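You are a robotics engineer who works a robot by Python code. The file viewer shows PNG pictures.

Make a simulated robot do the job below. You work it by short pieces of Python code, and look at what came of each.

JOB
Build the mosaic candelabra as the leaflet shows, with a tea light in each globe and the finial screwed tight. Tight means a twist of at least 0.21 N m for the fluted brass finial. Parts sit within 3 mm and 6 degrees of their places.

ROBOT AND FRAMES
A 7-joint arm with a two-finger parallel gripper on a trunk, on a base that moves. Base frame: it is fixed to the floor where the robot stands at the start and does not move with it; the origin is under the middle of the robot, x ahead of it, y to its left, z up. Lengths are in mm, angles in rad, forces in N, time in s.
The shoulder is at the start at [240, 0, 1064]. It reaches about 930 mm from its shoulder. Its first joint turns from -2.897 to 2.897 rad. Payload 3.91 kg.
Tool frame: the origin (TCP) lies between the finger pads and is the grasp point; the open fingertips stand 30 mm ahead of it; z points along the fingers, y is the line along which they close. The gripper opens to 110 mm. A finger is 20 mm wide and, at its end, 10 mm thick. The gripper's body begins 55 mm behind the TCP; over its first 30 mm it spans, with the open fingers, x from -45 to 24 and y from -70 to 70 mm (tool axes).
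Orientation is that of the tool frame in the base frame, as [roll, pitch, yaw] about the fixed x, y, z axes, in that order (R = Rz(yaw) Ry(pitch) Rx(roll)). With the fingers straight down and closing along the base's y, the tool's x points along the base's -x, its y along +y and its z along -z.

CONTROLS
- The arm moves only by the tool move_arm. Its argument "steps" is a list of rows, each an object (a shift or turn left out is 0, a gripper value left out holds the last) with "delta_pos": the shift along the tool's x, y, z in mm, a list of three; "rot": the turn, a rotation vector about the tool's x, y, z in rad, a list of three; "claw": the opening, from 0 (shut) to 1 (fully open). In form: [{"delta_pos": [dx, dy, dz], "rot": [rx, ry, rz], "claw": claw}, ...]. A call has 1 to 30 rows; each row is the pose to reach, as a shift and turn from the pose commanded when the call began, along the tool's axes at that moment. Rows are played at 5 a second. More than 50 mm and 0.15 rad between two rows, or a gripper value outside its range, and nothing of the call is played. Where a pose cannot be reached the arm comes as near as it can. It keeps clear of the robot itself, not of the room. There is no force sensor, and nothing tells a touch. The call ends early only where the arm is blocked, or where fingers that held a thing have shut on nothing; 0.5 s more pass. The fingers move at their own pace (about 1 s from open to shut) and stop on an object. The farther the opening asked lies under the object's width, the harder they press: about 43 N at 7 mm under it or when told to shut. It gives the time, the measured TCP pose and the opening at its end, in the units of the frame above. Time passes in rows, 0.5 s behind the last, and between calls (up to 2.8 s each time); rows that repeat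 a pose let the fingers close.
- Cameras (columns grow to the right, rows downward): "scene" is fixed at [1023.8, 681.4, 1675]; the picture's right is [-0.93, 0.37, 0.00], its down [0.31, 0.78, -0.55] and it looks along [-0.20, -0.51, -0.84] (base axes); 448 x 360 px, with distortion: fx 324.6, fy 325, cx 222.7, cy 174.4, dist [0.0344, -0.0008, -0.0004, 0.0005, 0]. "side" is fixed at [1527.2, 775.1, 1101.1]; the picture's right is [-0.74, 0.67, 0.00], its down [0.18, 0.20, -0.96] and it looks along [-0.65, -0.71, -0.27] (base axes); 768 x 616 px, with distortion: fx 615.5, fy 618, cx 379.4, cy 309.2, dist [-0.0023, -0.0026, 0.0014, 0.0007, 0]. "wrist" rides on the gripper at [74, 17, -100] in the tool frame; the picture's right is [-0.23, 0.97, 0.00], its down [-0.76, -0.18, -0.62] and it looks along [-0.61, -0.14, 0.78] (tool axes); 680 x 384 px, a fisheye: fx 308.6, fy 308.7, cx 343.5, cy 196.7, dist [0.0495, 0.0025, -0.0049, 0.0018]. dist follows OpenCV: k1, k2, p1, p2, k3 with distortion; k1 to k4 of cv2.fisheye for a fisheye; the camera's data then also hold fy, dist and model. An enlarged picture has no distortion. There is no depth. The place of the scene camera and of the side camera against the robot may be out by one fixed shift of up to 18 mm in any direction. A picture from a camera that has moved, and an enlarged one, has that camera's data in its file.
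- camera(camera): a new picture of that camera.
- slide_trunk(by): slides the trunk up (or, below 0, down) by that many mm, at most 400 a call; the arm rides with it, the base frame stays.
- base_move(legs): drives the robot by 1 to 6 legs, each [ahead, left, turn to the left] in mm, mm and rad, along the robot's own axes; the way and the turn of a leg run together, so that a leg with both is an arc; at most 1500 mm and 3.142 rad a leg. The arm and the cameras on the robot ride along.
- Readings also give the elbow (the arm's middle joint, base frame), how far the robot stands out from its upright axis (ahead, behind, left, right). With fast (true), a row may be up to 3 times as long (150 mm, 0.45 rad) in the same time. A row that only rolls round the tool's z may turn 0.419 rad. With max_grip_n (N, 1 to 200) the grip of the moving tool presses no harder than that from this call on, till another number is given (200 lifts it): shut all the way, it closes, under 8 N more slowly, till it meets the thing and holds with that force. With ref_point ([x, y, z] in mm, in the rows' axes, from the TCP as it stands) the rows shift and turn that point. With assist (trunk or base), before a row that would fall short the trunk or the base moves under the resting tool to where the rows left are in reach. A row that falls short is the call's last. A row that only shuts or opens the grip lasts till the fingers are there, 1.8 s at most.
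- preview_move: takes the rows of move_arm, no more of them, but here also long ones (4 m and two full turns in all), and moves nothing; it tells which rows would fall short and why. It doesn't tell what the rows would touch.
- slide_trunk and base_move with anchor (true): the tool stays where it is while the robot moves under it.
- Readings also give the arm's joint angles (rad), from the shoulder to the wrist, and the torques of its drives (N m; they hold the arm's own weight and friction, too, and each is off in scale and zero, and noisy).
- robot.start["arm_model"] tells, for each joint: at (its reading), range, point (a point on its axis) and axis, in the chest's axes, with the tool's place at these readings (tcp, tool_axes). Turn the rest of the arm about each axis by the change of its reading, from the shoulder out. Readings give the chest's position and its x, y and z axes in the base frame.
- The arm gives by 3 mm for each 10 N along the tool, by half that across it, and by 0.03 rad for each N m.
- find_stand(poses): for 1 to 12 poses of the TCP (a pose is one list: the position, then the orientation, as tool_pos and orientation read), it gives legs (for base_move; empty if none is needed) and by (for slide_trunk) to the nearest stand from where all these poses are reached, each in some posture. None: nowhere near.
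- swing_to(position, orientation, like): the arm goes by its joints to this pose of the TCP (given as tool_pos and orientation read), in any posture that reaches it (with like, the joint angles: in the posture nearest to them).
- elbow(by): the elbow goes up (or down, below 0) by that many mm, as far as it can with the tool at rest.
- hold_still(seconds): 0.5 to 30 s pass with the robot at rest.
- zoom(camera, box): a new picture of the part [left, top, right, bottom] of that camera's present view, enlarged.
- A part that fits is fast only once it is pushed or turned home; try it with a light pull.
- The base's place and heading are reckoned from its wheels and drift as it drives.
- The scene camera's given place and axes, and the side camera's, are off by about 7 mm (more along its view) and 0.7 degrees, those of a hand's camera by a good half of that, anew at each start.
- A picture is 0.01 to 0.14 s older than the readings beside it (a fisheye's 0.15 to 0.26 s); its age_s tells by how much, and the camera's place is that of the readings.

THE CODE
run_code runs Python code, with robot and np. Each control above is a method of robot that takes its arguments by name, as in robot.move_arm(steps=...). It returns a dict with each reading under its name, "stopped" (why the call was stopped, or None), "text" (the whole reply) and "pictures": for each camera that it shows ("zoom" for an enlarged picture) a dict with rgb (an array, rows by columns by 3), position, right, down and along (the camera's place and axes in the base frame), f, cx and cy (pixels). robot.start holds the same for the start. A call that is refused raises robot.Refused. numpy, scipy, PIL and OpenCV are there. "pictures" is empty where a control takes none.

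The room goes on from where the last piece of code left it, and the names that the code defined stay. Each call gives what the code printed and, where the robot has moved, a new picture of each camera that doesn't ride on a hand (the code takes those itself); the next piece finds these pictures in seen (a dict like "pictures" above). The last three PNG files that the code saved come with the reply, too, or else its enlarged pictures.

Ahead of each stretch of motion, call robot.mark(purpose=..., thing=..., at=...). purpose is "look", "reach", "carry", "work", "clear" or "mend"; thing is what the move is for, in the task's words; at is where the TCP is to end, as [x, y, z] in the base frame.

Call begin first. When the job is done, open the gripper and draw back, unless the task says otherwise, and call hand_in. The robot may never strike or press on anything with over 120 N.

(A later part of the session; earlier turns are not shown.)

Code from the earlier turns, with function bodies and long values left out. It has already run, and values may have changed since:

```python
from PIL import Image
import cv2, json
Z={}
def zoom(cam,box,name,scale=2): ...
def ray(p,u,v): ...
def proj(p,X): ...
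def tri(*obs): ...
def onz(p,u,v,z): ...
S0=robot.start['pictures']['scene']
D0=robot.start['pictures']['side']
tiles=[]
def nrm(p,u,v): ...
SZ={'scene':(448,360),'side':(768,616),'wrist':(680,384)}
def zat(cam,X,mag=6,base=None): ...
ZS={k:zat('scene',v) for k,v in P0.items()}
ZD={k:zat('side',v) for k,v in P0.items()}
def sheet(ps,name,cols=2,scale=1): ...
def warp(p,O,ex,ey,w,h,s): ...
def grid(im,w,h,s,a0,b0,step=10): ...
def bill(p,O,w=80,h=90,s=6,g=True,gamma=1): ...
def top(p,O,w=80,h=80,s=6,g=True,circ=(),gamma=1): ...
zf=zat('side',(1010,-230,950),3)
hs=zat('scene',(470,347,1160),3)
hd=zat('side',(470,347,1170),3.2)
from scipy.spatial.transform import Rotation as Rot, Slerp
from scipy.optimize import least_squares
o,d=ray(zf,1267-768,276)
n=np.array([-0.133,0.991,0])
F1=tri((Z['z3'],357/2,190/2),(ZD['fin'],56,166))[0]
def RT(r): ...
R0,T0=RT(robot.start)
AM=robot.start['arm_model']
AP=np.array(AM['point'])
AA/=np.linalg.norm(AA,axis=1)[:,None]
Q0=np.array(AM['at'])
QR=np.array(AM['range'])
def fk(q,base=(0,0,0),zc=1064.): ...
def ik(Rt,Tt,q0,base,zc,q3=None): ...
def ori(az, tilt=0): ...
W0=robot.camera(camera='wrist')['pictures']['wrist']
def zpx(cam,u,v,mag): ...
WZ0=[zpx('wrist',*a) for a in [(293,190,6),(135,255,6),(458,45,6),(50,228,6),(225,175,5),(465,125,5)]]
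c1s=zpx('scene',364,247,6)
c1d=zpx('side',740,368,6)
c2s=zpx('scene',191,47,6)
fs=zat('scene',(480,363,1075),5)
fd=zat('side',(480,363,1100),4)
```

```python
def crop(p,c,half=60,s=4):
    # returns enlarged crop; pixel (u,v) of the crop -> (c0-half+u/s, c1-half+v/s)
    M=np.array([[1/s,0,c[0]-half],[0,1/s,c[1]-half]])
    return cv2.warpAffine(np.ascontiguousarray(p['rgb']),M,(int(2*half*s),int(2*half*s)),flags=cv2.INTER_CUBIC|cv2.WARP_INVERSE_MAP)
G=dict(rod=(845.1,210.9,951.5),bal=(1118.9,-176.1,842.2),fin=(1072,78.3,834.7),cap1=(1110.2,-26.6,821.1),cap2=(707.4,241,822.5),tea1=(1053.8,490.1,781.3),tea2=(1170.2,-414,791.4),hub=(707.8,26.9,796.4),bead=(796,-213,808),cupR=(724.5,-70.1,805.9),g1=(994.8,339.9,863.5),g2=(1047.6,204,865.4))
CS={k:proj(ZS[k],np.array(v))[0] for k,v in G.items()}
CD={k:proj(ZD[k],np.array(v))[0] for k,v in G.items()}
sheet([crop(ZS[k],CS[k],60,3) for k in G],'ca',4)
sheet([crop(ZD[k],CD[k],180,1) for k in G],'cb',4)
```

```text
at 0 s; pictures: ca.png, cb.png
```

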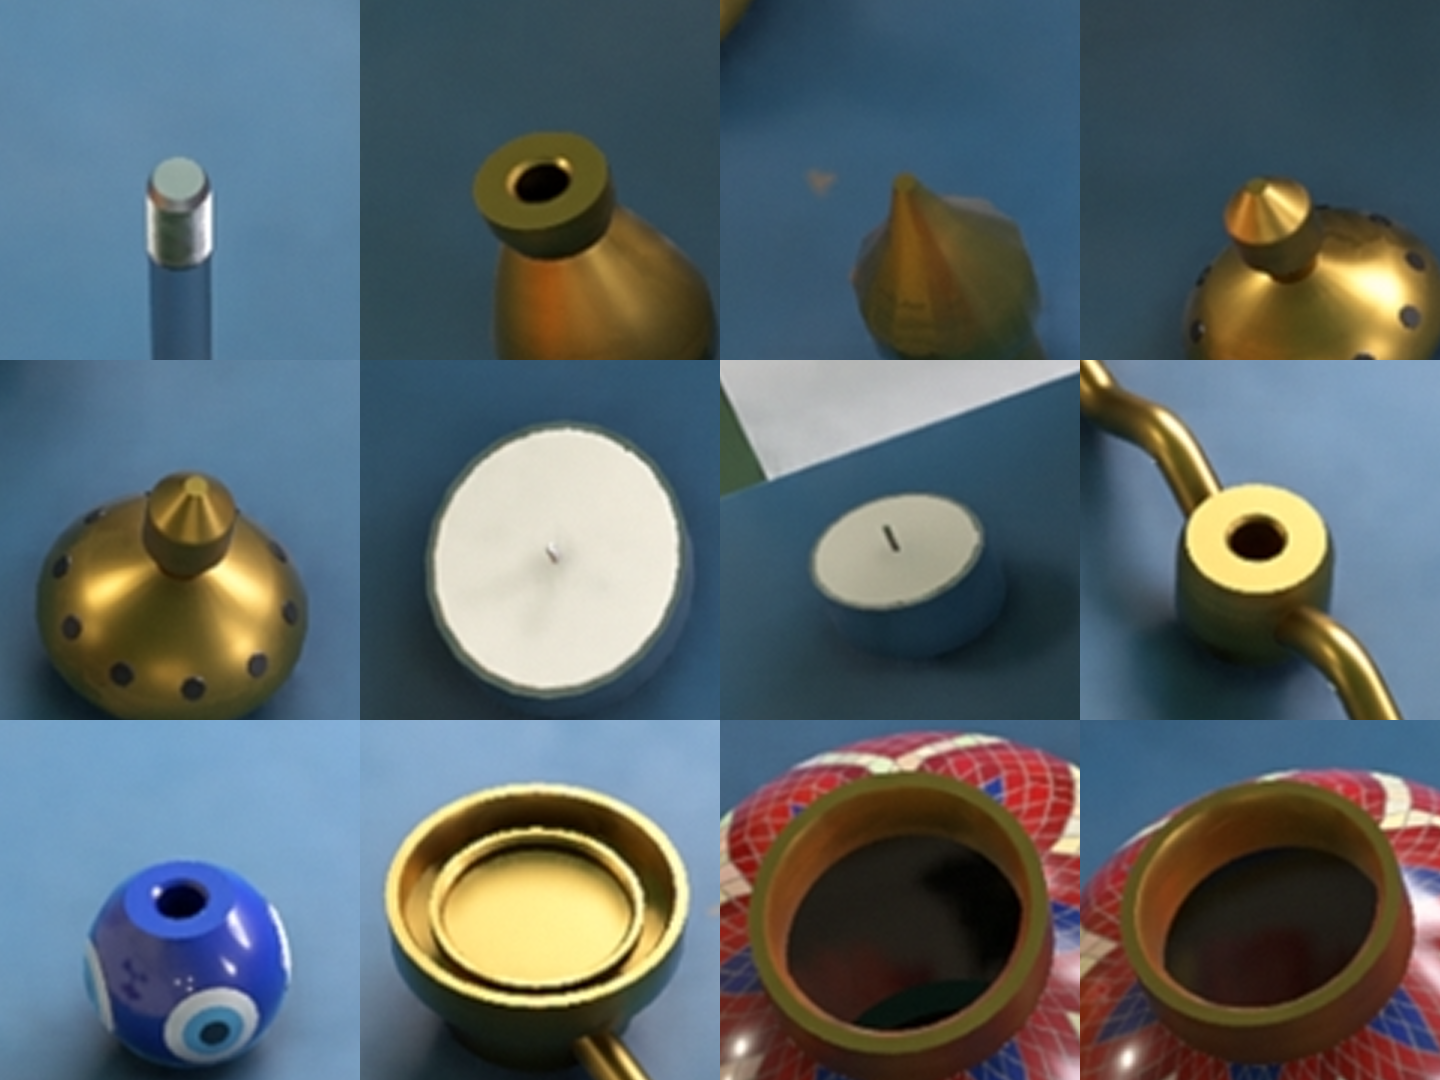

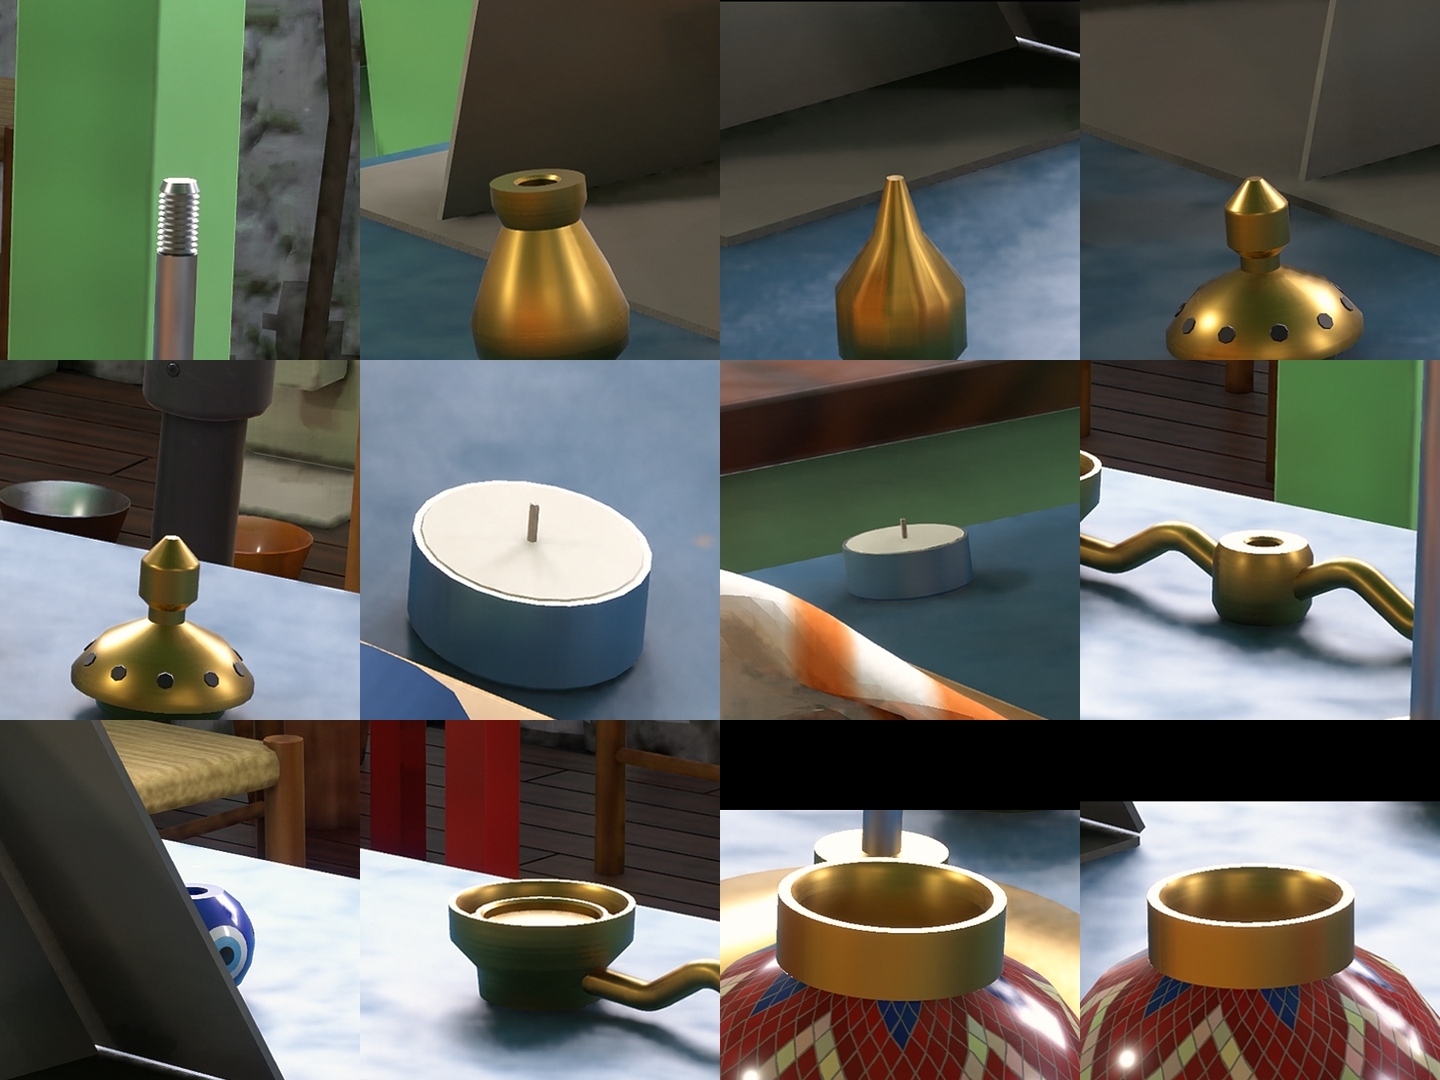

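```python
def camR(p):
    M=np.stack([p['right'],p['down'],p['along']],1); u,s,vt=np.linalg.svd(M); return u@vt
WR=R0.T@camR(W0); WT=R0.T@(W0['position']-T0); print(WT,WR.round(4))
SHOT={0:(0,R0,T0)}   # shot id -> (stand, R, T) as read
OBS=[]  # (cam, shot, name, dir in cam frame, sigma mm)
def ob(cam,p,u,v,name,shot=0,sig=0.3):
    o,d=ray(p,u,v); dc=np.linalg.solve(np.stack([p['right'],p['down'],p['along']],1),d)
    OBS.append((cam,shot,name,dc/np.linalg.norm(dc),sig))
PT={k:np.array(v,float)-[7,15,4] for k,v in G.items()}
ks=list(G)
ps=[(179.5,178),(541,179),(905,183.5),(1260,186),(196,486),(555.5,559.5),(896,550),(1256,536.5),(180.5,898),(537,895),(897.5,911),(1259.5,904)]
pd=[(181,180),(538,180),(895,178),(1252,179),(173,537.5),(531.5,541),(904.5,538.5),(1264,541.5),(193,890),(542,902),(891.5,893.5),(1251,894)]
for i,k in enumerate(ks):
    off=np.array([360*(i%4),360*(i//4)])
    ob('scene',ZS[k],*(CS[k]-60+(np.array(ps[i])-off)/3),k)
    ob('side',ZD[k],*(CD[k]-180+(np.array(pd[i])-off)),k,sig=0.8 if k=='bead' else 0.3)
PT.update(c1=np.array([510,505,765.]),c2=np.array([675,-560,765.]),spA=np.array([1070,20,765.]),spB=np.array([1110,20,765.]),spD=np.array([670,-330,765.]),card=np.array([1028,-80,768.]),LTL=np.array([988,-84,1026.]),LTR=np.array([1040,-480,1026.]),eye=np.array([790,-210,785.]),cupL=np.array([685,112,798.]))
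ob('scene',Z['z2'],574.5/2-.25,515/2-.25,'cupL'); ob('side',Z['s2'],479,315.5,'cupL',sig=0.6)
ob('scene',Z['z3'],329/2,528/2,'spA',sig=.5); ob('side',ZD['fin'],205,388,'spA',sig=.5)
ob('scene',Z['z3'],226/2,559/2,'spB',sig=.5); ob('side',ZD['fin'],43,429,'spB',sig=.5)
ob('scene',Z['z3'],403/2,320/2,'card',sig=.7); ob('side',ZD['fin'],206,236,'card',sig=.7)
ob('scene',c1s,365/1.6,277/1.6,'c1',sig=1.5); ob('side',c1d,751,303,'c1',sig=1.5); ob('wrist',WZ0[2],302,362,'c1',sig=1.5)
ob('scene',c2s,(1071-716)/1.6,286/1.6,'c2',sig=1.5); ob('wrist',WZ0[3],997-680,1018-680,'c2',sig=1.5)
ob('scene',c2s,(1208-716)/1.6,522/1.6,'spD',sig=.5); ob('wrist',WZ0[3],1174-680,984-680,'spD',sig=.7)
ob('scene',tiles[1],397/2,539/2,'LTL',sig=1.5); ob('side',zf,1313-768,188,'LTL',sig=1.5)
ob('scene',tiles[0],60/2,81/2,'LTR',sig=1.5); ob('side',zf,922-768,157,'LTR',sig=1.5)
ob('wrist',WZ0[0],348,425,'cap2'); ob('wrist',WZ0[1],1043-680,351,'bead',sig=.6)
ob('wrist',WZ0[1],1098-680,321,'eye',sig=.6); ob('scene',ZS['bead'],*(CS['bead']-60+np.array([215,1033-720])/3),'eye')
TP={'t_Rn':(9.4,-55.2,29.6),'t_Rf':(-9.4,-55.2,29.6),'t_Ln':(9.4,55.2,29.6),'t_Lf':(-9.4,55.2,29.6)}
for k,v in TP.items(): PT[k]=np.array(v)
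ob('wrist',WZ0[4],390,247,'t_Rn',sig=.15);ob('wrist',WZ0[4],461,377,'t_Rf',sig=.15);ob('wrist',WZ0[5],249,269,'t_Ln',sig=.15);ob('wrist',WZ0[5],249,424,'t_Lf',sig=.15)
ob('scene',fs,213/1.6,(759-572)/1.6,'t_Rf',sig=.7); ob('scene',fs,438/1.6,(1020-572)/1.6,'t_Lf',sig=.7)
ob('side',fd,1105-768,397,'t_Rf',sig=.7); ob('side',fd,1390-768,405,'t_Lf',sig=.7)
for n,uv,y in [('t_a1',(142.5,289),-44),('t_a2',(205.5,284.5),-24),('t_a3',(434,253.5),24),('t_a4',(533,232.5),44)]:
    PT[n]=np.array([24,y,-63.]); ob('wrist',W0,*uv,n,sig=.2)
for n,a,b,y in [('t_b1',(309,578),(1142,158.5),-44),('t_b3',(473,743),(1327.5,152),24),('t_b4',(523,796),(1386,149.5),44)]:
    PT[n]=np.array([-24,y,-63.]); ob('scene',fs,a[0]/1.6,(a[1]-572)/1.6,n); ob('side',fd,b[0]-768,b[1],n)
def cons0(P):
    r=[]
    for a,b,s in [('cap1','cap2',.2),('tea1','tea2',.2),('g1','g2',.2),('cupL','cupR',.3),('spA','spB',.1),('spA','spD',.1),('c1','c2',1)]: r.append((P[a][2]-P[b][2])/s)
    r.append((P['c1'][2]+1-P['spA'][2])/1); r.append((P['tea1'][2]-15.6-P['spA'][2])/.5)
    for k,v in TP.items(): r+=list((P[k]-v)/0.5)
    for a,b in [('t_a1','t_a4'),('t_a2','t_a3'),('t_b1','t_b4'),('t_Rn','t_Ln'),('t_Rf','t_Lf')]: r+=list((P[a]-P[b]*[1,-1,1])/.1)
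    for a,b in [('t_a1','t_b1'),('t_a3','t_b3'),('t_Rn','t_Rf')]: r+=list((P[a]-P[b]*[-1,1,1])/.15)
    r+=[(P['t_a1'][0]-P['t_a2'][0])/.1,(P['t_a1'][2]-P['t_a2'][2])/.1,(P['t_a1'][0]-24)/1.]
    return r
CONS=[cons0]
CAL={'scene':np.zeros(6),'side':np.zeros(6),'wrist':np.zeros(6),'shift':np.array([-7,-15,-4.])}; STAND={0:np.zeros(3)}; SHD={}
PIV=np.array([845,200,0.])
def rv(v): return cv2.Rodrigues(np.asarray(v,float))[0]
def r2w(s,R,T):
    Rz=rv([0,0,s[2]]); return Rz@R, Rz@(T-PIV)+PIV+[s[0],s[1],0]
def w2r(s,R,T):
    Rz=rv([0,0,-s[2]]); return Rz@R, Rz@(T-PIV-[s[0],s[1],0])+PIV
FR={'scene':camR(S0),'side':camR(D0)}; FT={'scene':S0['position'],'side':D0['position']}
def BA(verbose=True):
    keys=[('c',k) for k in CAL]+[('s',k) for k in STAND if k!=0]+[('h',k) for k in SHOT]+[('p',k) for k in PT]
    for k in SHOT: SHD.setdefault(k,np.zeros(6))
    D={'c':CAL,'s':STAND,'h':SHD,'p':PT}
    x0=np.concatenate([D[a][k] for a,k in keys]); idx=np.cumsum([0]+[len(D[a][k]) for a,k in keys])
    def put(x):
        for i,(a,k) in enumerate(keys): D[a][k]=x[idx[i]:idx[i+1]].copy()
    def f(x,show=False):
        put(x); r=[]
        C={c:(rv(CAL[c][3:])@FR[c],FT[c]+CAL[c][:3]+CAL['shift']) for c in FR}
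        TL={k:r2w(STAND[s],rv(SHD[k][3:])@R,T+SHD[k][:3]) for k,(s,R,T) in SHOT.items()}
        wr=rv(CAL['wrist'][3:])@WR; wt=WT+CAL['wrist'][:3]
        for cam,sh,n,d,sig in OBS:
            R,T=TL[sh]; X=R@PT[n]+T if n.startswith('t_') else PT[n]
            Rc,Tc=(R@wr,R@wt+T) if cam=='wrist' else C[cam]
            v=Rc.T@(X-Tc); e=v-d*(v@d); r.append(e/sig)
            if show and np.linalg.norm(e)>2*sig: print('  res',cam,sh,n,np.linalg.norm(e).round(2))
        for c in FR: r.append(CAL[c]/[5,5,5,.008,.008,.008])
        r.append(CAL['wrist']/[2.5,2.5,2.5,.005,.005,.005]); r.append(CAL['shift']/10)
        for k in STAND:
            if k: r.append(STAND[k]/[20,20,.03])
        for k in SHOT: r.append(SHD[k]/[.4,.4,.4,.002,.002,.002])
        for c in CONS: r.append(np.array(c(PT)))
        r.append((x-x0)*1e-3)
        return np.concatenate(r)
    s=least_squares(f,x0,x_scale='jac',loss='soft_l1',f_scale=2,max_nfev=25); f(s.x,True)
    if verbose:
        print('cost',s.cost); print({k:np.round(v,4).tolist() for k,v in CAL.items()}); print({k:v.round(4).tolist() for k,v in STAND.items()})
        print({k:v.round(1).tolist() for k,v in PT.items()})
BA()
```

```text
[ 72.18704645  18.38468656 -97.93877488] [[-0.2275 -0.7611 -0.6074]
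 [ 0.9738 -0.1797 -0.1395]
 [-0.003  -0.6232  0.782 ]]
  res side 0 cap1 1.33
  res scene 0 cap2 0.62
  res side 0 tea1 0.91
  res side 0 tea2 0.6
  res scene 0 cupL 63.82
  res side 0 cupL 43.17
  res wrist 0 cap2 1.11
  res scene 0 t_b1 0.61
  res side 0 t_b4 0.71
cost 723.3274926559465
{'scene': [1.714, -0.2726, 1.708, -0.001, -0.0022, -0.007], 'side': [-5.0582, 0.859, 0.2607, 0.0044, 0.002, 0.0067], 'wrist': [-2.1371, -1.1679, -1.2963, -0.0015, -0.0093, 0.0008], 'shift': [-7.1885, -14.7113, -3.202]}
{0: [0.0, 0.0, 0.0]}
{'rod': [837.3, 194.4, 947.6], 'bal': [1109.6, -200.5, 833.8], 'fin': [1063.7, 60.1, 829.5], 'cap1': [1102.8, -45.2, 816.3], 'cap2': [692.1, 217.0, 816.6], 'tea1': [1048.0, 477.2, 781.3], 'tea2': [1161.3, -439.7, 781.4], 'hub': [698.8, 9.5, 791.3], 'bead': [785.0, -230.4, 804.2], 'cupR': [714.1, -90.1, 799.2], 'g1': [989.7, 325.6, 862.5], 'g2': [1040.9, 187.6, 862.5], 'c1': [508.0, 503.4, 764.9], 'c2': [668.7, -564.8, 765.0], 'spA': [1081.2, 7.7, 765.6], 'spB': [1124.4, 6.1, 765.6], 'spD': [668.6, -385.9, 765.6], 'card': [1025.3, -84.4, 768.8], 'LTL': [985.5, -91.8, 1022.2], 'LTR': [1037.1, -494.7, 1021.1], 'eye': [786.6, -209.2, 785.3], 'cupL': [759.3, 206.6, 799.1], 't_Rn': [9.3, -54.7, 29.7], 't_Rf': [-9.3, -54.7, 29.7], 't_Ln': [9.3, 54.7, 29.7], 't_Lf': [-9.3, 54.7, 29.7], 't_a1': [24.2, -44.2, -62.9], 't_a2': [24.2, -24.2, -62.9], 't_a3': [24.2, 24.2, -62.9], 't_a4': [24.2, 44.2, -62.9], 't_b1': [-24.3, -44.2, -62.8], 't_b3': [-24.2, 24.2, -62.9], 't_b4': [-24.3, 44.3, -62.9]}
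at 0 s; pictures: none, as the robot has not moved
```

```python
OBS[:]=[o for o in OBS if not (o[2]=='cupL' and o[0]=='scene')]
ob('scene',ZS['cupL'],*proj(ZS['cupL'],np.array([692.15,125.1,802.6]))[0],'cupL'); PT['cupL']=np.array([684,109,799.])
BA()
```

```text
cost 17.113962188417364
{'scene': [4.0274, 0.2715, 1.447, -0.0077, 0.0019, -0.0136], 'side': [-2.8212, -2.4206, -0.4987, 0.0037, -0.0039, 0.0046], 'wrist': [-1.869, -0.4743, -2.5116, 0.0011, -0.0074, 0.0033], 'shift': [4.1692, -9.1575, 3.8019]}
{0: [0.0, 0.0, 0.0]}
{'rod': [842.1, 190.6, 948.4], 'bal': [1115.5, -214.1, 833.4], 'fin': [1070.3, 52.3, 829.2], 'cap1': [1109.1, -56.7, 814.2], 'cap2': [693.7, 212.3, 814.3], 'tea1': [1056.6, 475.4, 780.0], 'tea2': [1166.7, -460.0, 780.0], 'hub': [698.3, -0.1, 787.7], 'bead': [784.5, -245.5, 801.7], 'cupR': [712.8, -102.4, 795.5], 'g1': [997.3, 323.1, 863.1], 'g2': [1048.1, 182.6, 863.1], 'c1': [509.9, 503.8, 762.6], 'c2': [663.4, -587.2, 762.7], 'spA': [1087.6, -2.0, 764.1], 'spB': [1131.4, -3.9, 764.1], 'spD': [664.8, -402.8, 764.1], 'card': [1030.2, -96.3, 766.6], 'LTL': [990.6, -100.5, 1024.9], 'LTR': [1040.2, -513.8, 1024.0], 'eye': [786.3, -223.5, 782.7], 'cupL': [684.2, 103.0, 795.4], 't_Rn': [9.4, -55.2, 29.6], 't_Rf': [-9.4, -55.2, 29.6], 't_Ln': [9.4, 55.2, 29.6], 't_Lf': [-9.4, 55.2, 29.6], 't_a1': [23.8, -45.1, -63.4], 't_a2': [23.8, -24.6, -63.4], 't_a3': [23.8, 24.6, -63.5], 't_a4': [23.8, 45.0, -63.4], 't_b1': [-23.8, -45.1, -63.4], 't_b3': [-23.7, 24.6, -63.5], 't_b4': [-23.8, 45.1, -63.4]}
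at 0 s; pictures: none, as the robot has not moved
```

```python
def fx(p,cam,shot=None):
    q=dict(p)
    if cam in FR: R=rv(CAL[cam][3:])@FR[cam]; T=FT[cam]+CAL[cam][:3]+CAL['shift']
    else:
        Rt,Tt=shot if isinstance(shot,tuple) else toolw(shot)
        R=Rt@rv(CAL['wrist'][3:])@WR; T=Rt@(WT+CAL['wrist'][:3])+Tt
    q.update(position=T,right=R[:,0],down=R[:,1],along=R[:,2]); return q
def toolw(k):
    s,R,T=SHOT[k]; d=SHD.get(k,np.zeros(6)); return r2w(STAND[s],rv(d[3:])@R,T+d[:3])
S1=fx(S0,'scene'); D1=fx(D0,'side')
LBL=tri((fx(tiles[2],'scene'),805/2,620/2),(D1,338,317))[0]; print(LBL)
LP=np.array([PT['LTL']+a*(PT['LTR']-PT['LTL'])+b*(LBL-PT['LTL']) for a in np.linspace(0,1,43) for b in np.linspace(0,1,30)])
def segd(P,a,b):
    t=np.clip((P-a)@(b-a)/((b-a)@(b-a)),0,1); return np.linalg.norm(P-a-t[:,None]*(b-a),axis=1).min()
def baseof(sx,sy,h): return (sx-240*np.cos(h),sy-240*np.sin(h),h)
qg=np.array([-0.6,1.8,2.0,1.0,-2.0,-1.0,0.])
for sh in [(560,-250),(600,-250),(620,-330),(640,-450)]:
  for zc in [1064,1160]:
    for nme,X,az in [('bal',(1115.5,-214,855),110),('tea2',(1166.7,-460,803),110)]:
      out=[]
      for q3 in [1.2,1.6,2.0,2.45]:
        b=baseof(*sh,0.14); q,e=ik(ori(az),np.array(X),np.array([-0.6,1.8,q3,1.0,-2,-1.2,0.]),b,zc,q3); R,T,p=fk(q,b,zc)
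        out.append((round(q[2],2),round(e,1),int(p[3][2]),int(segd(LP,p[3],p[5]))))
      print(sh,zc,nme,np.array(out).tolist(),q.round(2))
print('post',tri((S1,140,60),(D1,205,262)), onz(S1,104,0,1000), onz(S1,150,60,800))
```

```text
[ 842.9 -118.9  768. ]
(560, -250) 1064 bal [[1.2, 0.0, 948.0, 2.0], [1.6, 0.0, 1069.0, 39.0], [2.0, 0.0, 1186.0, 79.0], [2.32, 0.3, 1245.0, 91.0]] [-0.47  2.16  2.32  1.58 -2.31 -0.96  0.73]
(560, -250) 1064 tea2 [[1.2, 0.0, 959.0, 3.0], [1.6, 0.0, 1032.0, 2.0], [2.0, 0.0, 1107.0, 39.0], [2.45, 0.0, 1167.0, 60.0]] [ 0.12  1.94  2.45  1.14 -2.38 -1.04  0.51]
(560, -250) 1160 bal [[1.2, 0.0, 975.0, 4.0], [1.6, 0.0, 1080.0, 43.0], [2.0, 0.0, 1200.0, 84.0], [2.45, 0.0, 1289.0, 102.0]] [-0.39  2.01  2.45  1.54 -2.23 -0.82  0.69]
(560, -250) 1160 tea2 [[1.2, 0.0, 1009.0, 1.0], [1.6, 0.0, 1069.0, 18.0], [2.0, 0.0, 1135.0, 52.0], [2.45, 0.0, 1194.0, 72.0]] [ 0.14  1.74  2.45  1.04 -2.27 -0.97  0.49]
(600, -250) 1064 bal [[1.2, 0.0, 929.0, 2.0], [1.6, 0.0, 1071.0, 40.0], [2.0, 0.0, 1207.0, 86.0], [2.19, 0.5, 1248.0, 94.0]] [-0.6   2.16  2.19  1.74 -2.18 -0.96  0.61]
(600, -250) 1064 tea2 [[1.2, 0.0, 937.0, 2.0], [1.6, 0.0, 1028.0, 1.0], [2.0, 0.0, 1124.0, 57.0], [2.45, 0.0, 1196.0, 77.0]] [ 0.08  2.02  2.45  1.35 -2.36 -0.95  0.41]
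(600, -250) 1160 bal [[1.2, 0.0, 948.0, 3.0], [1.6, 0.0, 1066.0, 38.0], [2.0, 0.0, 1210.0, 90.0], [2.45, 0.0, 1310.0, 107.0]] [-0.44  2.08  2.45  1.71 -2.18 -0.75  0.61]
(600, -250) 1160 tea2 [[1.2, 0.0, 981.0, 2.0], [1.6, 0.0, 1057.0, 17.0], [2.0, 0.0, 1145.0, 68.0], [2.45, 0.0, 1221.0, 89.0]] [ 0.1   1.82  2.45  1.26 -2.21 -0.88  0.36]
(620, -330) 1064 bal [[1.2, 0.0, 925.0, 2.0], [1.6, 0.0, 1071.0, 39.0], [2.0, 0.0, 1211.0, 84.0], [2.17, 0.6, 1248.0, 92.0]] [-0.79  2.16  2.17  1.77 -2.16 -0.96  0.75]
(620, -330) 1064 tea2 [[1.2, 0.0, 912.0, 1.0], [1.6, 0.0, 1023.0, 3.0], [2.0, 0.0, 1141.0, 63.0], [2.45, 0.0, 1223.0, 84.0]] [-0.09  2.1   2.45  1.55 -2.33 -0.86  0.46]
(620, -330) 1160 bal [[1.2, 0.0, 942.0, 0.0], [1.6, 0.0, 1063.0, 36.0], [2.0, 0.0, 1212.0, 86.0], [2.45, 0.0, 1314.0, 105.0]] [-0.61  2.09  2.45  1.74 -2.17 -0.73  0.75]
(620, -330) 1160 tea2 [[1.2, 0.0, 950.0, 2.0], [1.6, 0.0, 1041.0, 5.0], [2.0, 0.0, 1153.0, 71.0], [2.45, 0.0, 1245.0, 96.0]] [-0.08  1.88  2.45  1.47 -2.13 -0.8   0.36]
(640, -450) 1064 bal [[1.2, 0.0, 936.0, 1.0], [1.6, 0.0, 1070.0, 38.0], [2.0, 0.0, 1199.0, 76.0], [2.23, 0.5, 1247.0, 88.0]] [-0.95  2.16  2.23  1.69 -2.22 -0.96  1.04]
(640, -450) 1064 tea2 [[1.2, 0.0, 890.0, 2.0], [1.6, 0.0, 1017.0, 2.0], [2.0, 0.0, 1154.0, 59.0], [2.44, 0.0, 1242.0, 85.0]] [-0.35  2.16  2.44  1.69 -2.3  -0.8   0.61]
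(640, -450) 1160 bal [[1.2, 0.0, 957.0, 4.0], [1.6, 0.0, 1071.0, 39.0], [2.0, 0.0, 1207.0, 79.0], [2.45, 0.0, 1303.0, 101.0]] [-0.82  2.06  2.45  1.65 -2.2  -0.77  1.03]
(640, -450) 1160 tea2 [[1.2, 0.0, 924.0, 3.0], [1.6, 0.0, 1024.0, 2.0], [2.0, 0.0, 1157.0, 63.0], [2.45, 0.0, 1261.0, 95.0]] [-0.34  1.93  2.45  1.62 -2.06 -0.74  0.48]
post (array([ 910.1, -510.9,  820.9]), [3.9, 3.9]) [ 967.50816102 -658.19135605 1000.        ] [ 865.81623929 -518.99152273  800.        ]
at 0 s; pictures: none, as the robot has not moved
```

```python
def tcp_for(R,grip,gz=23): return np.array(grip,float)-gz*R[:,2]
LIST=[('bal',ori(95,28),tcp_for(ori(95,28),(1115.5,-214,830))),('balUp',ori(95,28),tcp_for(ori(95,28),(1115.5,-100,960))),('balRod',ori(140,28),tcp_for(ori(140,28),(842,191,1025))),('balDn',ori(140,28),tcp_for(ori(140,28),(842,191,866))),
('bead',ori(130),(784.5,-245.5,802)),('beadUp',ori(130),(784.5,-200,950)),('hub',ori(98),(698,0,798)),('rod',ori(98),(842,191,1000)),('fin',ori(130),(1070,52,812)),('tea2',ori(98),(1166.7,-460,803)),('cupR',ori(130),(856,88,970))]
for sh,h in [((580,-250),.14),((590,-320),.14),((600,-380),.3)]:
  print(sh); b=baseof(*sh,h)
  for n,R,X in LIST:
    for q3 in [1.6,2.4]:
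      q,e=ik(R,np.array(X),np.array([-1.0,1.8,q3,1.6,-2,-1.2,0.]),b,1160,q3); _,_,p=fk(q,b,1160)
      print('  ',n,q.round(2),round(e,1),p[3].round(),int(segd(LP,p[3],p[5])))
print(tri((fx(Z['z2'],'scene'),352.5/2-.25,375/2-.25),(fx(ZD['hub'],'side'),1322.5-768,485)))
```

```text
(580, -250)
   bal [-0.93  1.27  1.6   1.57 -1.69 -1.28  1.05] 0.0 [ 774.   35. 1052.] 41
   bal [-0.64  1.94  2.4   1.57 -2.8  -0.69  1.59] 0.0 [ 843.  -25. 1265.] 82
   balUp [-1.04  1.6   1.6   1.45 -2.07 -1.38  1.26] 0.0 [ 750.   69. 1169.] 186
   balUp [-0.84  2.1   2.29  1.45 -2.86 -1.04  1.71] 0.1 [ 783.    2. 1323.] 203
   balRod [-1.91  1.78  1.6   1.63 -2.23 -1.33  1.19] 0.0 [ 447.   78. 1234.] 472
   balRod [-1.81  2.16  2.02  1.63 -2.73 -1.09  1.53] 0.7 [ 495.   47. 1349.] 473
   balDn [-1.91  1.35  1.6   1.62 -1.8  -1.35  1.19] 0.0 [ 448.   77. 1082.] 426
   balDn [-1.61  2.03  2.4   1.62 -2.85 -0.8   1.76] 0.0 [ 544.   83. 1297.] 426
   bead [-1.45  1.06  2.14  2.57 -0.87 -1.74 -0.19] 14.7 [602.  56. 969.] 166
   bead [-0.81  1.87  2.4   2.57 -1.02 -0.88 -0.8 ] 14.6 [ 803.   23. 1243.] 166
   beadUp [-1.38  1.58  1.6   2.57 -1.64 -1.57 -0.17] 50.9 [ 633.  108. 1164.] 201
   beadUp [-1.3   2.16  1.81  2.57 -1.85 -0.99 -0.06] 50.9 [ 654.   46. 1354.] 200
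   hub [-2.56  0.78  1.95  2.43 -0.78 -1.95  1.71] 0.7 [ 374. -117.  894.] 266
   hub [-1.8   1.98  2.4   2.43 -1.19 -0.73  0.96] 0.0 [ 478.   76. 1280.] 266
   rod [-1.78  1.74  1.6   1.75 -1.73 -1.51  1.6 ] 0.0 [ 493.   96. 1221.] 373
   rod [-1.67  2.16  2.01  1.75 -2.15 -1.11  1.76] 0.7 [ 540.   56. 1349.] 373
   fin [-1.15  1.27  1.6   1.41 -1.28 -1.5   0.73] 0.0 [ 711.   70. 1053.] 156
   fin [-0.88  1.86  2.4   1.41 -2.12 -0.86  0.82] 0.0 [ 784.   38. 1238.] 155
   tea2 [-0.11  1.3   1.6   1.16 -1.34 -1.44  0.51] 0.0 [ 925. -197. 1064.] 18
   tea2 [ 0.09  1.76  2.4   1.16 -2.18 -0.94  0.61] 0.0 [ 939. -257. 1203.] 79
   cupR [-1.77  1.68  1.6   2.04 -1.66 -1.49  0.74] 0.0 [ 495.   99. 1200.] 276
   cupR [-1.66  2.16  1.95  2.04 -2.01 -1.02  0.88] 0.7 [ 542.   55. 1351.] 275
(590, -320)
   bal [-1.03  1.29  1.6   1.51 -1.74 -1.33  1.2 ] 0.0 [ 757.  -16. 1058.] 26
   bal [-0.75  1.92  2.4   1.51 -2.79 -0.78  1.71] 0.0 [ 828.  -66. 1259.] 78
   balUp [-1.09  1.6   1.6   1.33 -2.09 -1.46  1.42] 0.0 [ 745.    7. 1168.] 175
   balUp [-0.89  2.06  2.32  1.33 -2.86 -1.15  1.82] 0.1 [ 781.  -51. 1309.] 197
   balRod [-1.82  1.73  1.6   1.34 -2.21 -1.46  1.34] 0.0 [ 488.   22. 1217.] 467
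   balRod [-1.67  2.14  2.22  1.34 -2.86 -1.21  1.71] 0.3 [ 544.   -8. 1337.] 467
   balDn [-1.82  1.4   1.6   1.32 -1.89 -1.39  1.38] 0.0 [ 489.   22. 1098.] 417
   balDn [-1.58  1.92  2.4   1.32 -2.84 -0.98  1.82] 0.0 [ 562.   26. 1260.] 419
   bead [-1.8   1.06  2.13  2.57 -0.86 -1.74  0.15] 12.0 [508. -25. 967.] 169
   bead [-1.15  1.88  2.4   2.57 -1.02 -0.87 -0.46] 12.0 [ 710.   10. 1246.] 169
   beadUp [-1.7   1.59  1.6   2.57 -1.62 -1.56  0.14] 36.0 [ 530.   37. 1167.] 219
   beadUp [-1.61  2.16  1.81  2.57 -1.82 -0.98  0.23] 36.0 [ 568.  -16. 1354.] 218
   hub [-2.5   0.67  1.72  2.25 -0.74 -2.01  1.94] 0.2 [ 415. -184.  875.] 266
   hub [-1.84  2.01  2.4   2.26 -1.42 -0.67  1.28] 0.0 [ 477.   -2. 1289.] 266
   rod [-1.73  1.71  1.6   1.51 -1.71 -1.55  1.79] 0.0 [ 518.   31. 1208.] 373
   rod [-1.57  2.16  2.19  1.51 -2.28 -1.11  2.  ] 0.5 [ 576.   -9. 1344.] 373
   fin [-1.17  1.3   1.6   1.26 -1.33 -1.46  0.91] 0.0 [ 714.    6. 1064.] 141
   fin [-0.94  1.81  2.4   1.26 -2.17 -0.92  1.01] 0.0 [ 779.  -17. 1220.] 141
   tea2 [-0.31  1.27  1.6   1.32 -1.29 -1.47  0.54] 0.0 [ 916. -204. 1054.] 10
   tea2 [-0.06  1.81  2.4   1.32 -2.13 -0.89  0.63] 0.0 [ 943. -272. 1221.] 85
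   cupR [-1.78  1.66  1.6   1.86 -1.65 -1.52  0.94] 0.0 [ 500.   29. 1191.] 276
   cupR [-1.64  2.16  2.05  1.86 -2.1  -1.02  1.1 ] 0.6 [ 555.  -13. 1348.] 275
(600, -380)
   bal [-0.93  1.3   1.6   1.43 -1.78 -1.37  1.33] 0.0 [ 748.  -65. 1064.] 18
   bal [-0.67  1.9   2.4   1.43 -2.79 -0.87  1.8 ] 0.0 [ 818. -106. 1250.] 74
   balUp [-0.94  1.59  1.6   1.18 -2.09 -1.54  1.56] 0.0 [ 749.  -51. 1167.] 163
   balUp [-0.76  2.01  2.35  1.18 -2.86 -1.26  1.92] 0.1 [ 786.  -99. 1292.] 190
   balRod [-1.54  1.7   1.6   1.02 -2.19 -1.58  1.5 ] 0.0 [ 540.  -26. 1206.] 446
   balRod [-1.4   2.03  2.29  1.02 -2.86 -1.38  1.79] 0.2 [ 582.  -47. 1299.] 447
   balDn [-1.53  1.43  1.6   1.   -1.96 -1.46  1.58] 0.0 [ 543.  -27. 1108.] 394
   balDn [-1.36  1.81  2.4   1.   -2.83 -1.17  1.89] 0.0 [ 593.  -23. 1218.] 397
   bead [-1.9   1.02  2.09  2.56 -0.86 -1.77  0.44] 0.9 [ 449. -121.  958.] 182
   bead [-1.22  1.94  2.4   2.56 -1.03 -0.83 -0.21] 0.0 [ 640.  -36. 1264.] 183
   beadUp [-1.76  1.6   1.6   2.57 -1.58 -1.54  0.36] 11.8 [ 464.  -45. 1170.] 242
   beadUp [-1.68  2.16  1.8   2.57 -1.77 -0.97  0.43] 11.9 [ 512.  -88. 1355.] 242
   hub [-2.22  0.79  1.6   2.09 -0.85 -1.91  1.97] 0.0 [ 414. -202.  906.] 266
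   hub [-1.7   2.    2.4   2.09 -1.62 -0.66  1.55] 0.0 [ 481.  -62. 1286.] 266
   rod [-1.51  1.68  1.6   1.27 -1.69 -1.58  1.97] 0.0 [ 551.  -24. 1199.] 369
   rod [-1.28  2.15  2.4   1.27 -2.46 -1.13  2.22] 0.0 [ 620.  -64. 1334.] 370
   fin [-1.    1.33  1.6   1.08 -1.37 -1.43  1.07] 0.0 [ 729.  -53. 1073.] 122
   fin [-0.81  1.75  2.4   1.08 -2.22 -0.98  1.18] 0.0 [ 782.  -70. 1199.] 124
   tea2 [-0.3   1.25  1.6   1.42 -1.26 -1.5   0.59] 0.0 [ 902. -217. 1046.] 5
   tea2 [-0.03  1.85  2.4   1.42 -2.09 -0.85  0.67] 0.0 [ 942. -287. 1233.] 87
   cupR [-1.61  1.65  1.6   1.68 -1.64 -1.53  1.11] 0.0 [ 514.  -30. 1186.] 276
   cupR [-1.43  2.16  2.17  1.68 -2.21 -1.02  1.3 ] 0.5 [ 579.  -70. 1345.] 276
(array([842.8, 191.2, 803.3]), [0.0, 0.0])
at 0 s; pictures: none, as the robot has not moved
```

```python
robot.mark(purpose='reach',thing='brass baluster',at=[739,26,1185])
r=robot.base_move(legs=[[295,-407,0.14]]); print(r['text'])
WA=robot.camera(camera='wrist'); print(WA['text']); rA=r
SHOT[1]=(1,)+RT(r); STAND[1]=np.zeros(3)
W1=WA['pictures']['wrist']; Image.fromarray(W1['rgb']).save('w.png')
```

```text
t: 4.0
tool_pos: [744.5, 27.3, 1090.8]
orientation: [3.141, 0.0, -3.0]
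grip_width: 109.9
joint angles: [-2.011, 1.885, 1.164, 1.899, -2.012, -1.831, -0.012]
joint torques: [0.72, 13.8, -7.61, -3.33, -0.13, -0.2, -0.17]
elbow: [407.4, -47.4, 1187.1]
trunk travel left (down, up): [-579.0, 103.0]
robot x, y, heading: [327.6, -381.3, 0.139]
stands out: [515.0, 340.0, 417.0, 340.0]
chest position: [465.6, -362.5, 1062.6]
chest axes: [[0.9903, 0.1389, -0.0002], [-0.1389, 0.9903, 0.0002], [0.0002, -0.0002, 1.0]]
taken
at 4 s; pictures: scene, side, w.png
```

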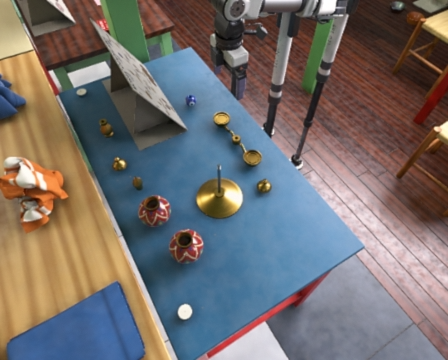

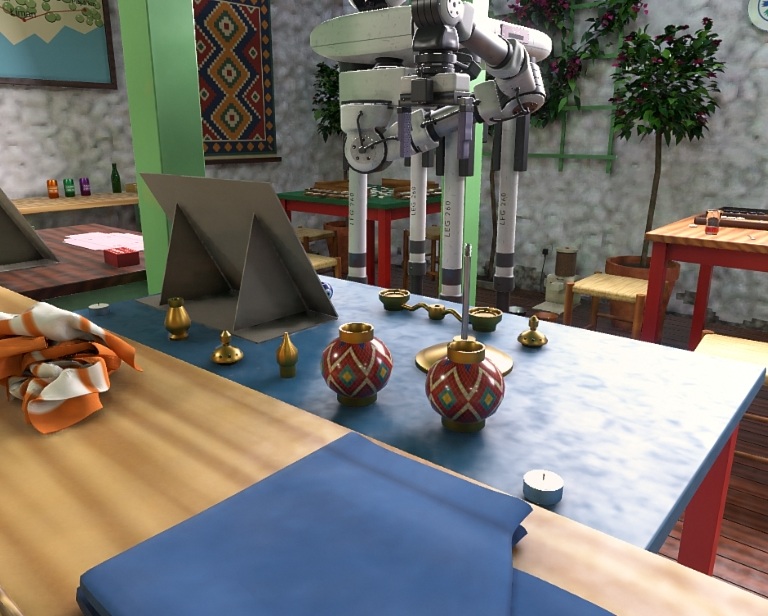

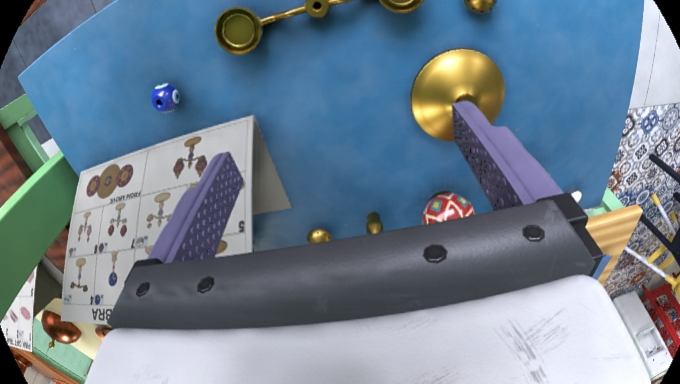

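```python
def wz(X,shot,mag=6):
    return fx(zat('wrist',X,mag,base=fx(W0,'wrist',shot)),'wrist',shot)
def cz(cam,X,shot=None,mag=6):
    if cam=='wrist': return wz(X,shot,mag)
    return fx(zat(cam,X,mag,base=fx({'scene':S0,'side':D0}[cam],cam)),cam)
def picks(items,shot,name='pk',cols=4,px=360):
    # items: (cam, point name, width mm, flat?)
    global PK; PK=[]; ims=[]; R,T=toolw(shot)
    for cam,n,w,flat in items:
        X=R@PT[n]+T if n.startswith('t_') else PT[n]
        dist=np.linalg.norm(X-(T+R@WT))
        p=cz(cam,X,shot,6 if cam!='wrist' else float(np.clip(1.8*dist/w,2,6)))
        if flat: ex,ey=np.array([1.,0,0]),np.array([0,1.,0])
        else:
            d=X-p['position']; d/=np.linalg.norm(d); ex=np.cross(d,[0,0,1.]); ex/=np.linalg.norm(ex); ey=np.cross(ex,d)
        im=warp(p,X,ex,ey,w,w,px/w+1e-9); im=(255*(im/255.)**0.75).astype('u1')
        cv2.putText(im,cam+' '+n,(4,14),0,0.5,(255,0,0),1); ims.append(im); PK.append((cam,n,p,X,ex,ey,w,shot,cols,px))
    sheet(ims,name,cols)
def picked(pts,sig=0.3):
    for u,v in pts:
        cols,px=PK[0][-2:]; i=int(v//px)*cols+int(u//px); cam,n,p,X,ex,ey,w,shot,_,_=PK[i]
        Y=X+ex*((u%px)-px/2)*w/px-ey*((v%px)-px/2)*w/px
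        ob(cam,p,*proj(p,Y)[0],n,shot,sig)
picks([('wrist','hub',50,1),('wrist','bead',50,1),('wrist','cupR',90,1),('wrist','fin',50,0),('wrist','spD',50,1),('scene','t_b1',40,0),('scene','t_b3',40,0),('scene','t_b4',40,0),('side','t_b1',40,0),('side','t_b3',40,0),('side','t_b4',40,0),('wrist','cap2',50,0)],1)
lz=[zpx('wrist',110,230,4),zpx('wrist',190,170,5)]
sheet([np.ascontiguousarray(p['rgb'][::-1,::-1]) for p in lz],'leaf2',2)
```

```text
at 4 s; pictures: pk.png, leaf2.png
```

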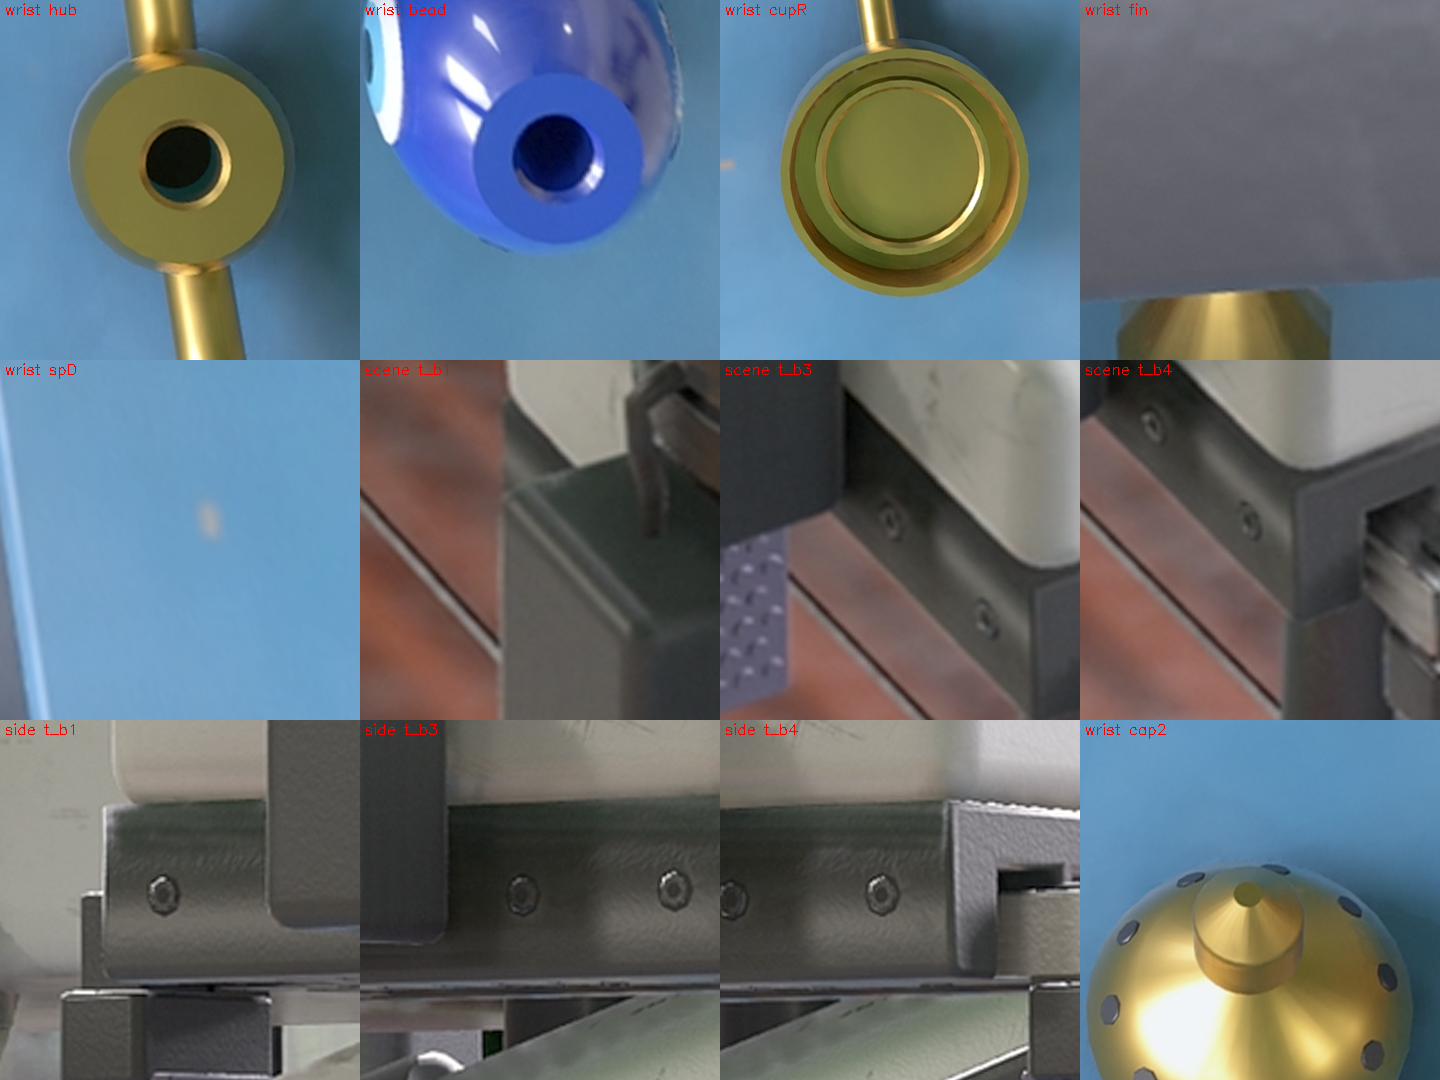

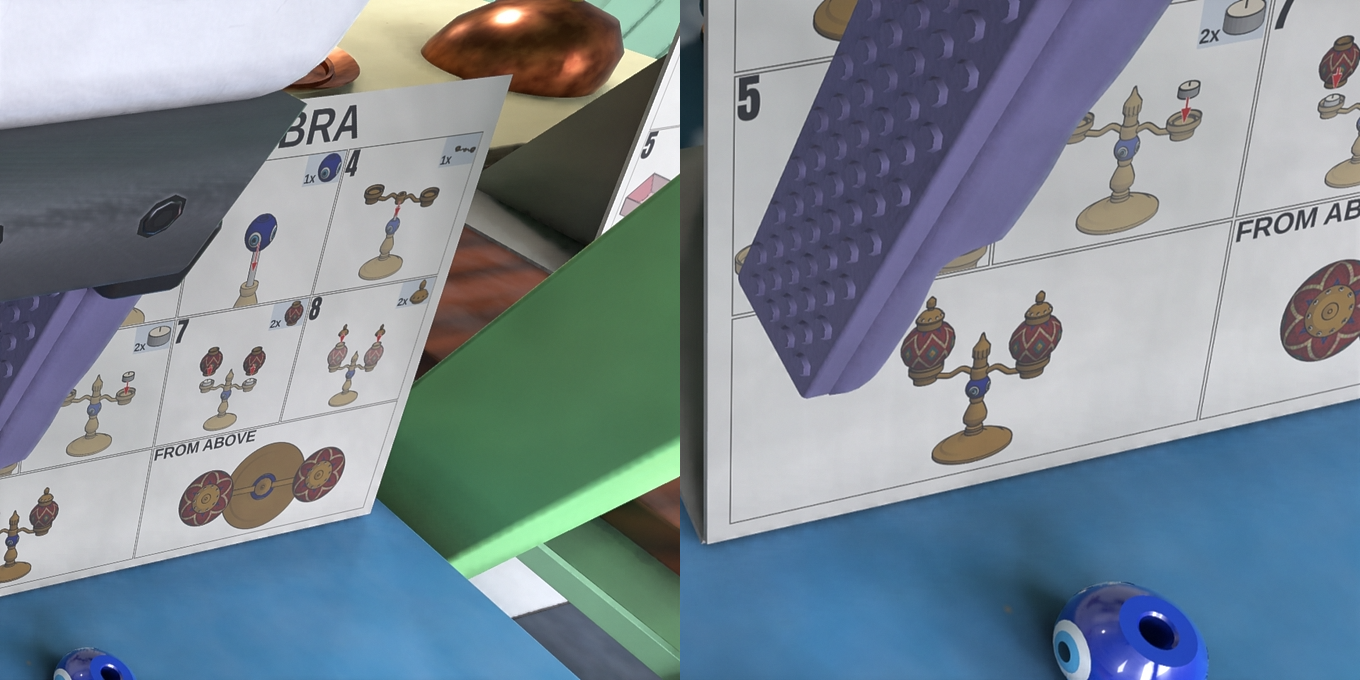

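```python
picked([(184.5,164.5),(557.5,157.5),(905,172.5),(891,522),(1249.5,521),(163.5,894.5),(522,894),(882.5,894),(1246.5,894)]); picked([(209,521)],0.7)
BA()
ex=PT['LTR']-PT['LTL']; LW=np.linalg.norm(ex); ex/=LW; ey=PT['LTL']-LBL; ey-=ex*(ey@ex); LH=np.linalg.norm(ey); ey/=LH
def lpt(a,b): return PT['LTL']+ex*LW*a-ey*LH*b+np.cross(ex,ey)*3
ims=[]
for a,b,w in [(0.26,0.83,120),(0.64,0.85,70),(0.84,0.85,70),(0.62,0.25,70),(0.86,0.27,90),(0.62,0.57,90)]:
    p=wz(lpt(a,b),1,8); ims.append(warp(p,lpt(a,b),ex,ey,w,w,500/w+1e-9))
sheet(ims,'leaf2',3)
```

```text
cost 19.066893546717107
{'scene': [4.5542, 0.3204, 1.3823, -0.0076, 0.0029, -0.0137], 'side': [-3.3317, -2.5194, -0.6308, 0.0037, -0.0033, 0.0045], 'wrist': [-1.9497, -0.4573, -2.5934, 0.0011, -0.0066, 0.0035], 'shift': [4.0134, -9.3749, 2.9907]}
{0: [0.0, 0.0, 0.0], 1: [1.2887, -3.1325, -0.0091]}
{'rod': [841.8, 190.8, 948.0], 'bal': [1114.9, -213.6, 833.0], 'fin': [1069.8, 52.6, 828.8], 'cap1': [1108.6, -56.2, 813.9], 'cap2': [693.3, 212.3, 814.0], 'tea1': [1056.1, 475.4, 779.6], 'tea2': [1166.0, -459.2, 779.6], 'hub': [698.1, 0.4, 787.6], 'bead': [784.0, -245.2, 801.3], 'cupR': [712.3, -102.3, 795.2], 'g1': [996.9, 323.2, 862.7], 'g2': [1047.6, 182.9, 862.7], 'c1': [509.5, 503.8, 762.3], 'c2': [662.9, -586.8, 762.4], 'spA': [1087.0, -1.7, 763.8], 'spB': [1130.8, -3.5, 763.8], 'spD': [664.3, -402.3, 763.8], 'card': [1029.6, -95.9, 766.3], 'LTL': [990.3, -100.1, 1024.4], 'LTR': [1039.8, -513.0, 1023.5], 'eye': [785.8, -223.3, 782.2], 'cupL': [683.8, 103.1, 795.1], 't_Rn': [9.4, -55.2, 29.6], 't_Rf': [-9.4, -55.2, 29.6], 't_Ln': [9.4, 55.2, 29.6], 't_Lf': [-9.4, 55.2, 29.6], 't_a1': [23.7, -45.1, -63.4], 't_a2': [23.7, -24.6, -63.4], 't_a3': [23.7, 24.6, -63.5], 't_a4': [23.7, 45.1, -63.4], 't_b1': [-23.8, -45.1,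 -63.4], 't_b3': [-23.6, 24.6, -63.5], 't_b4': [-23.7, 45.1, -63.4]}
at 4 s; pictures: leaf2.png
```

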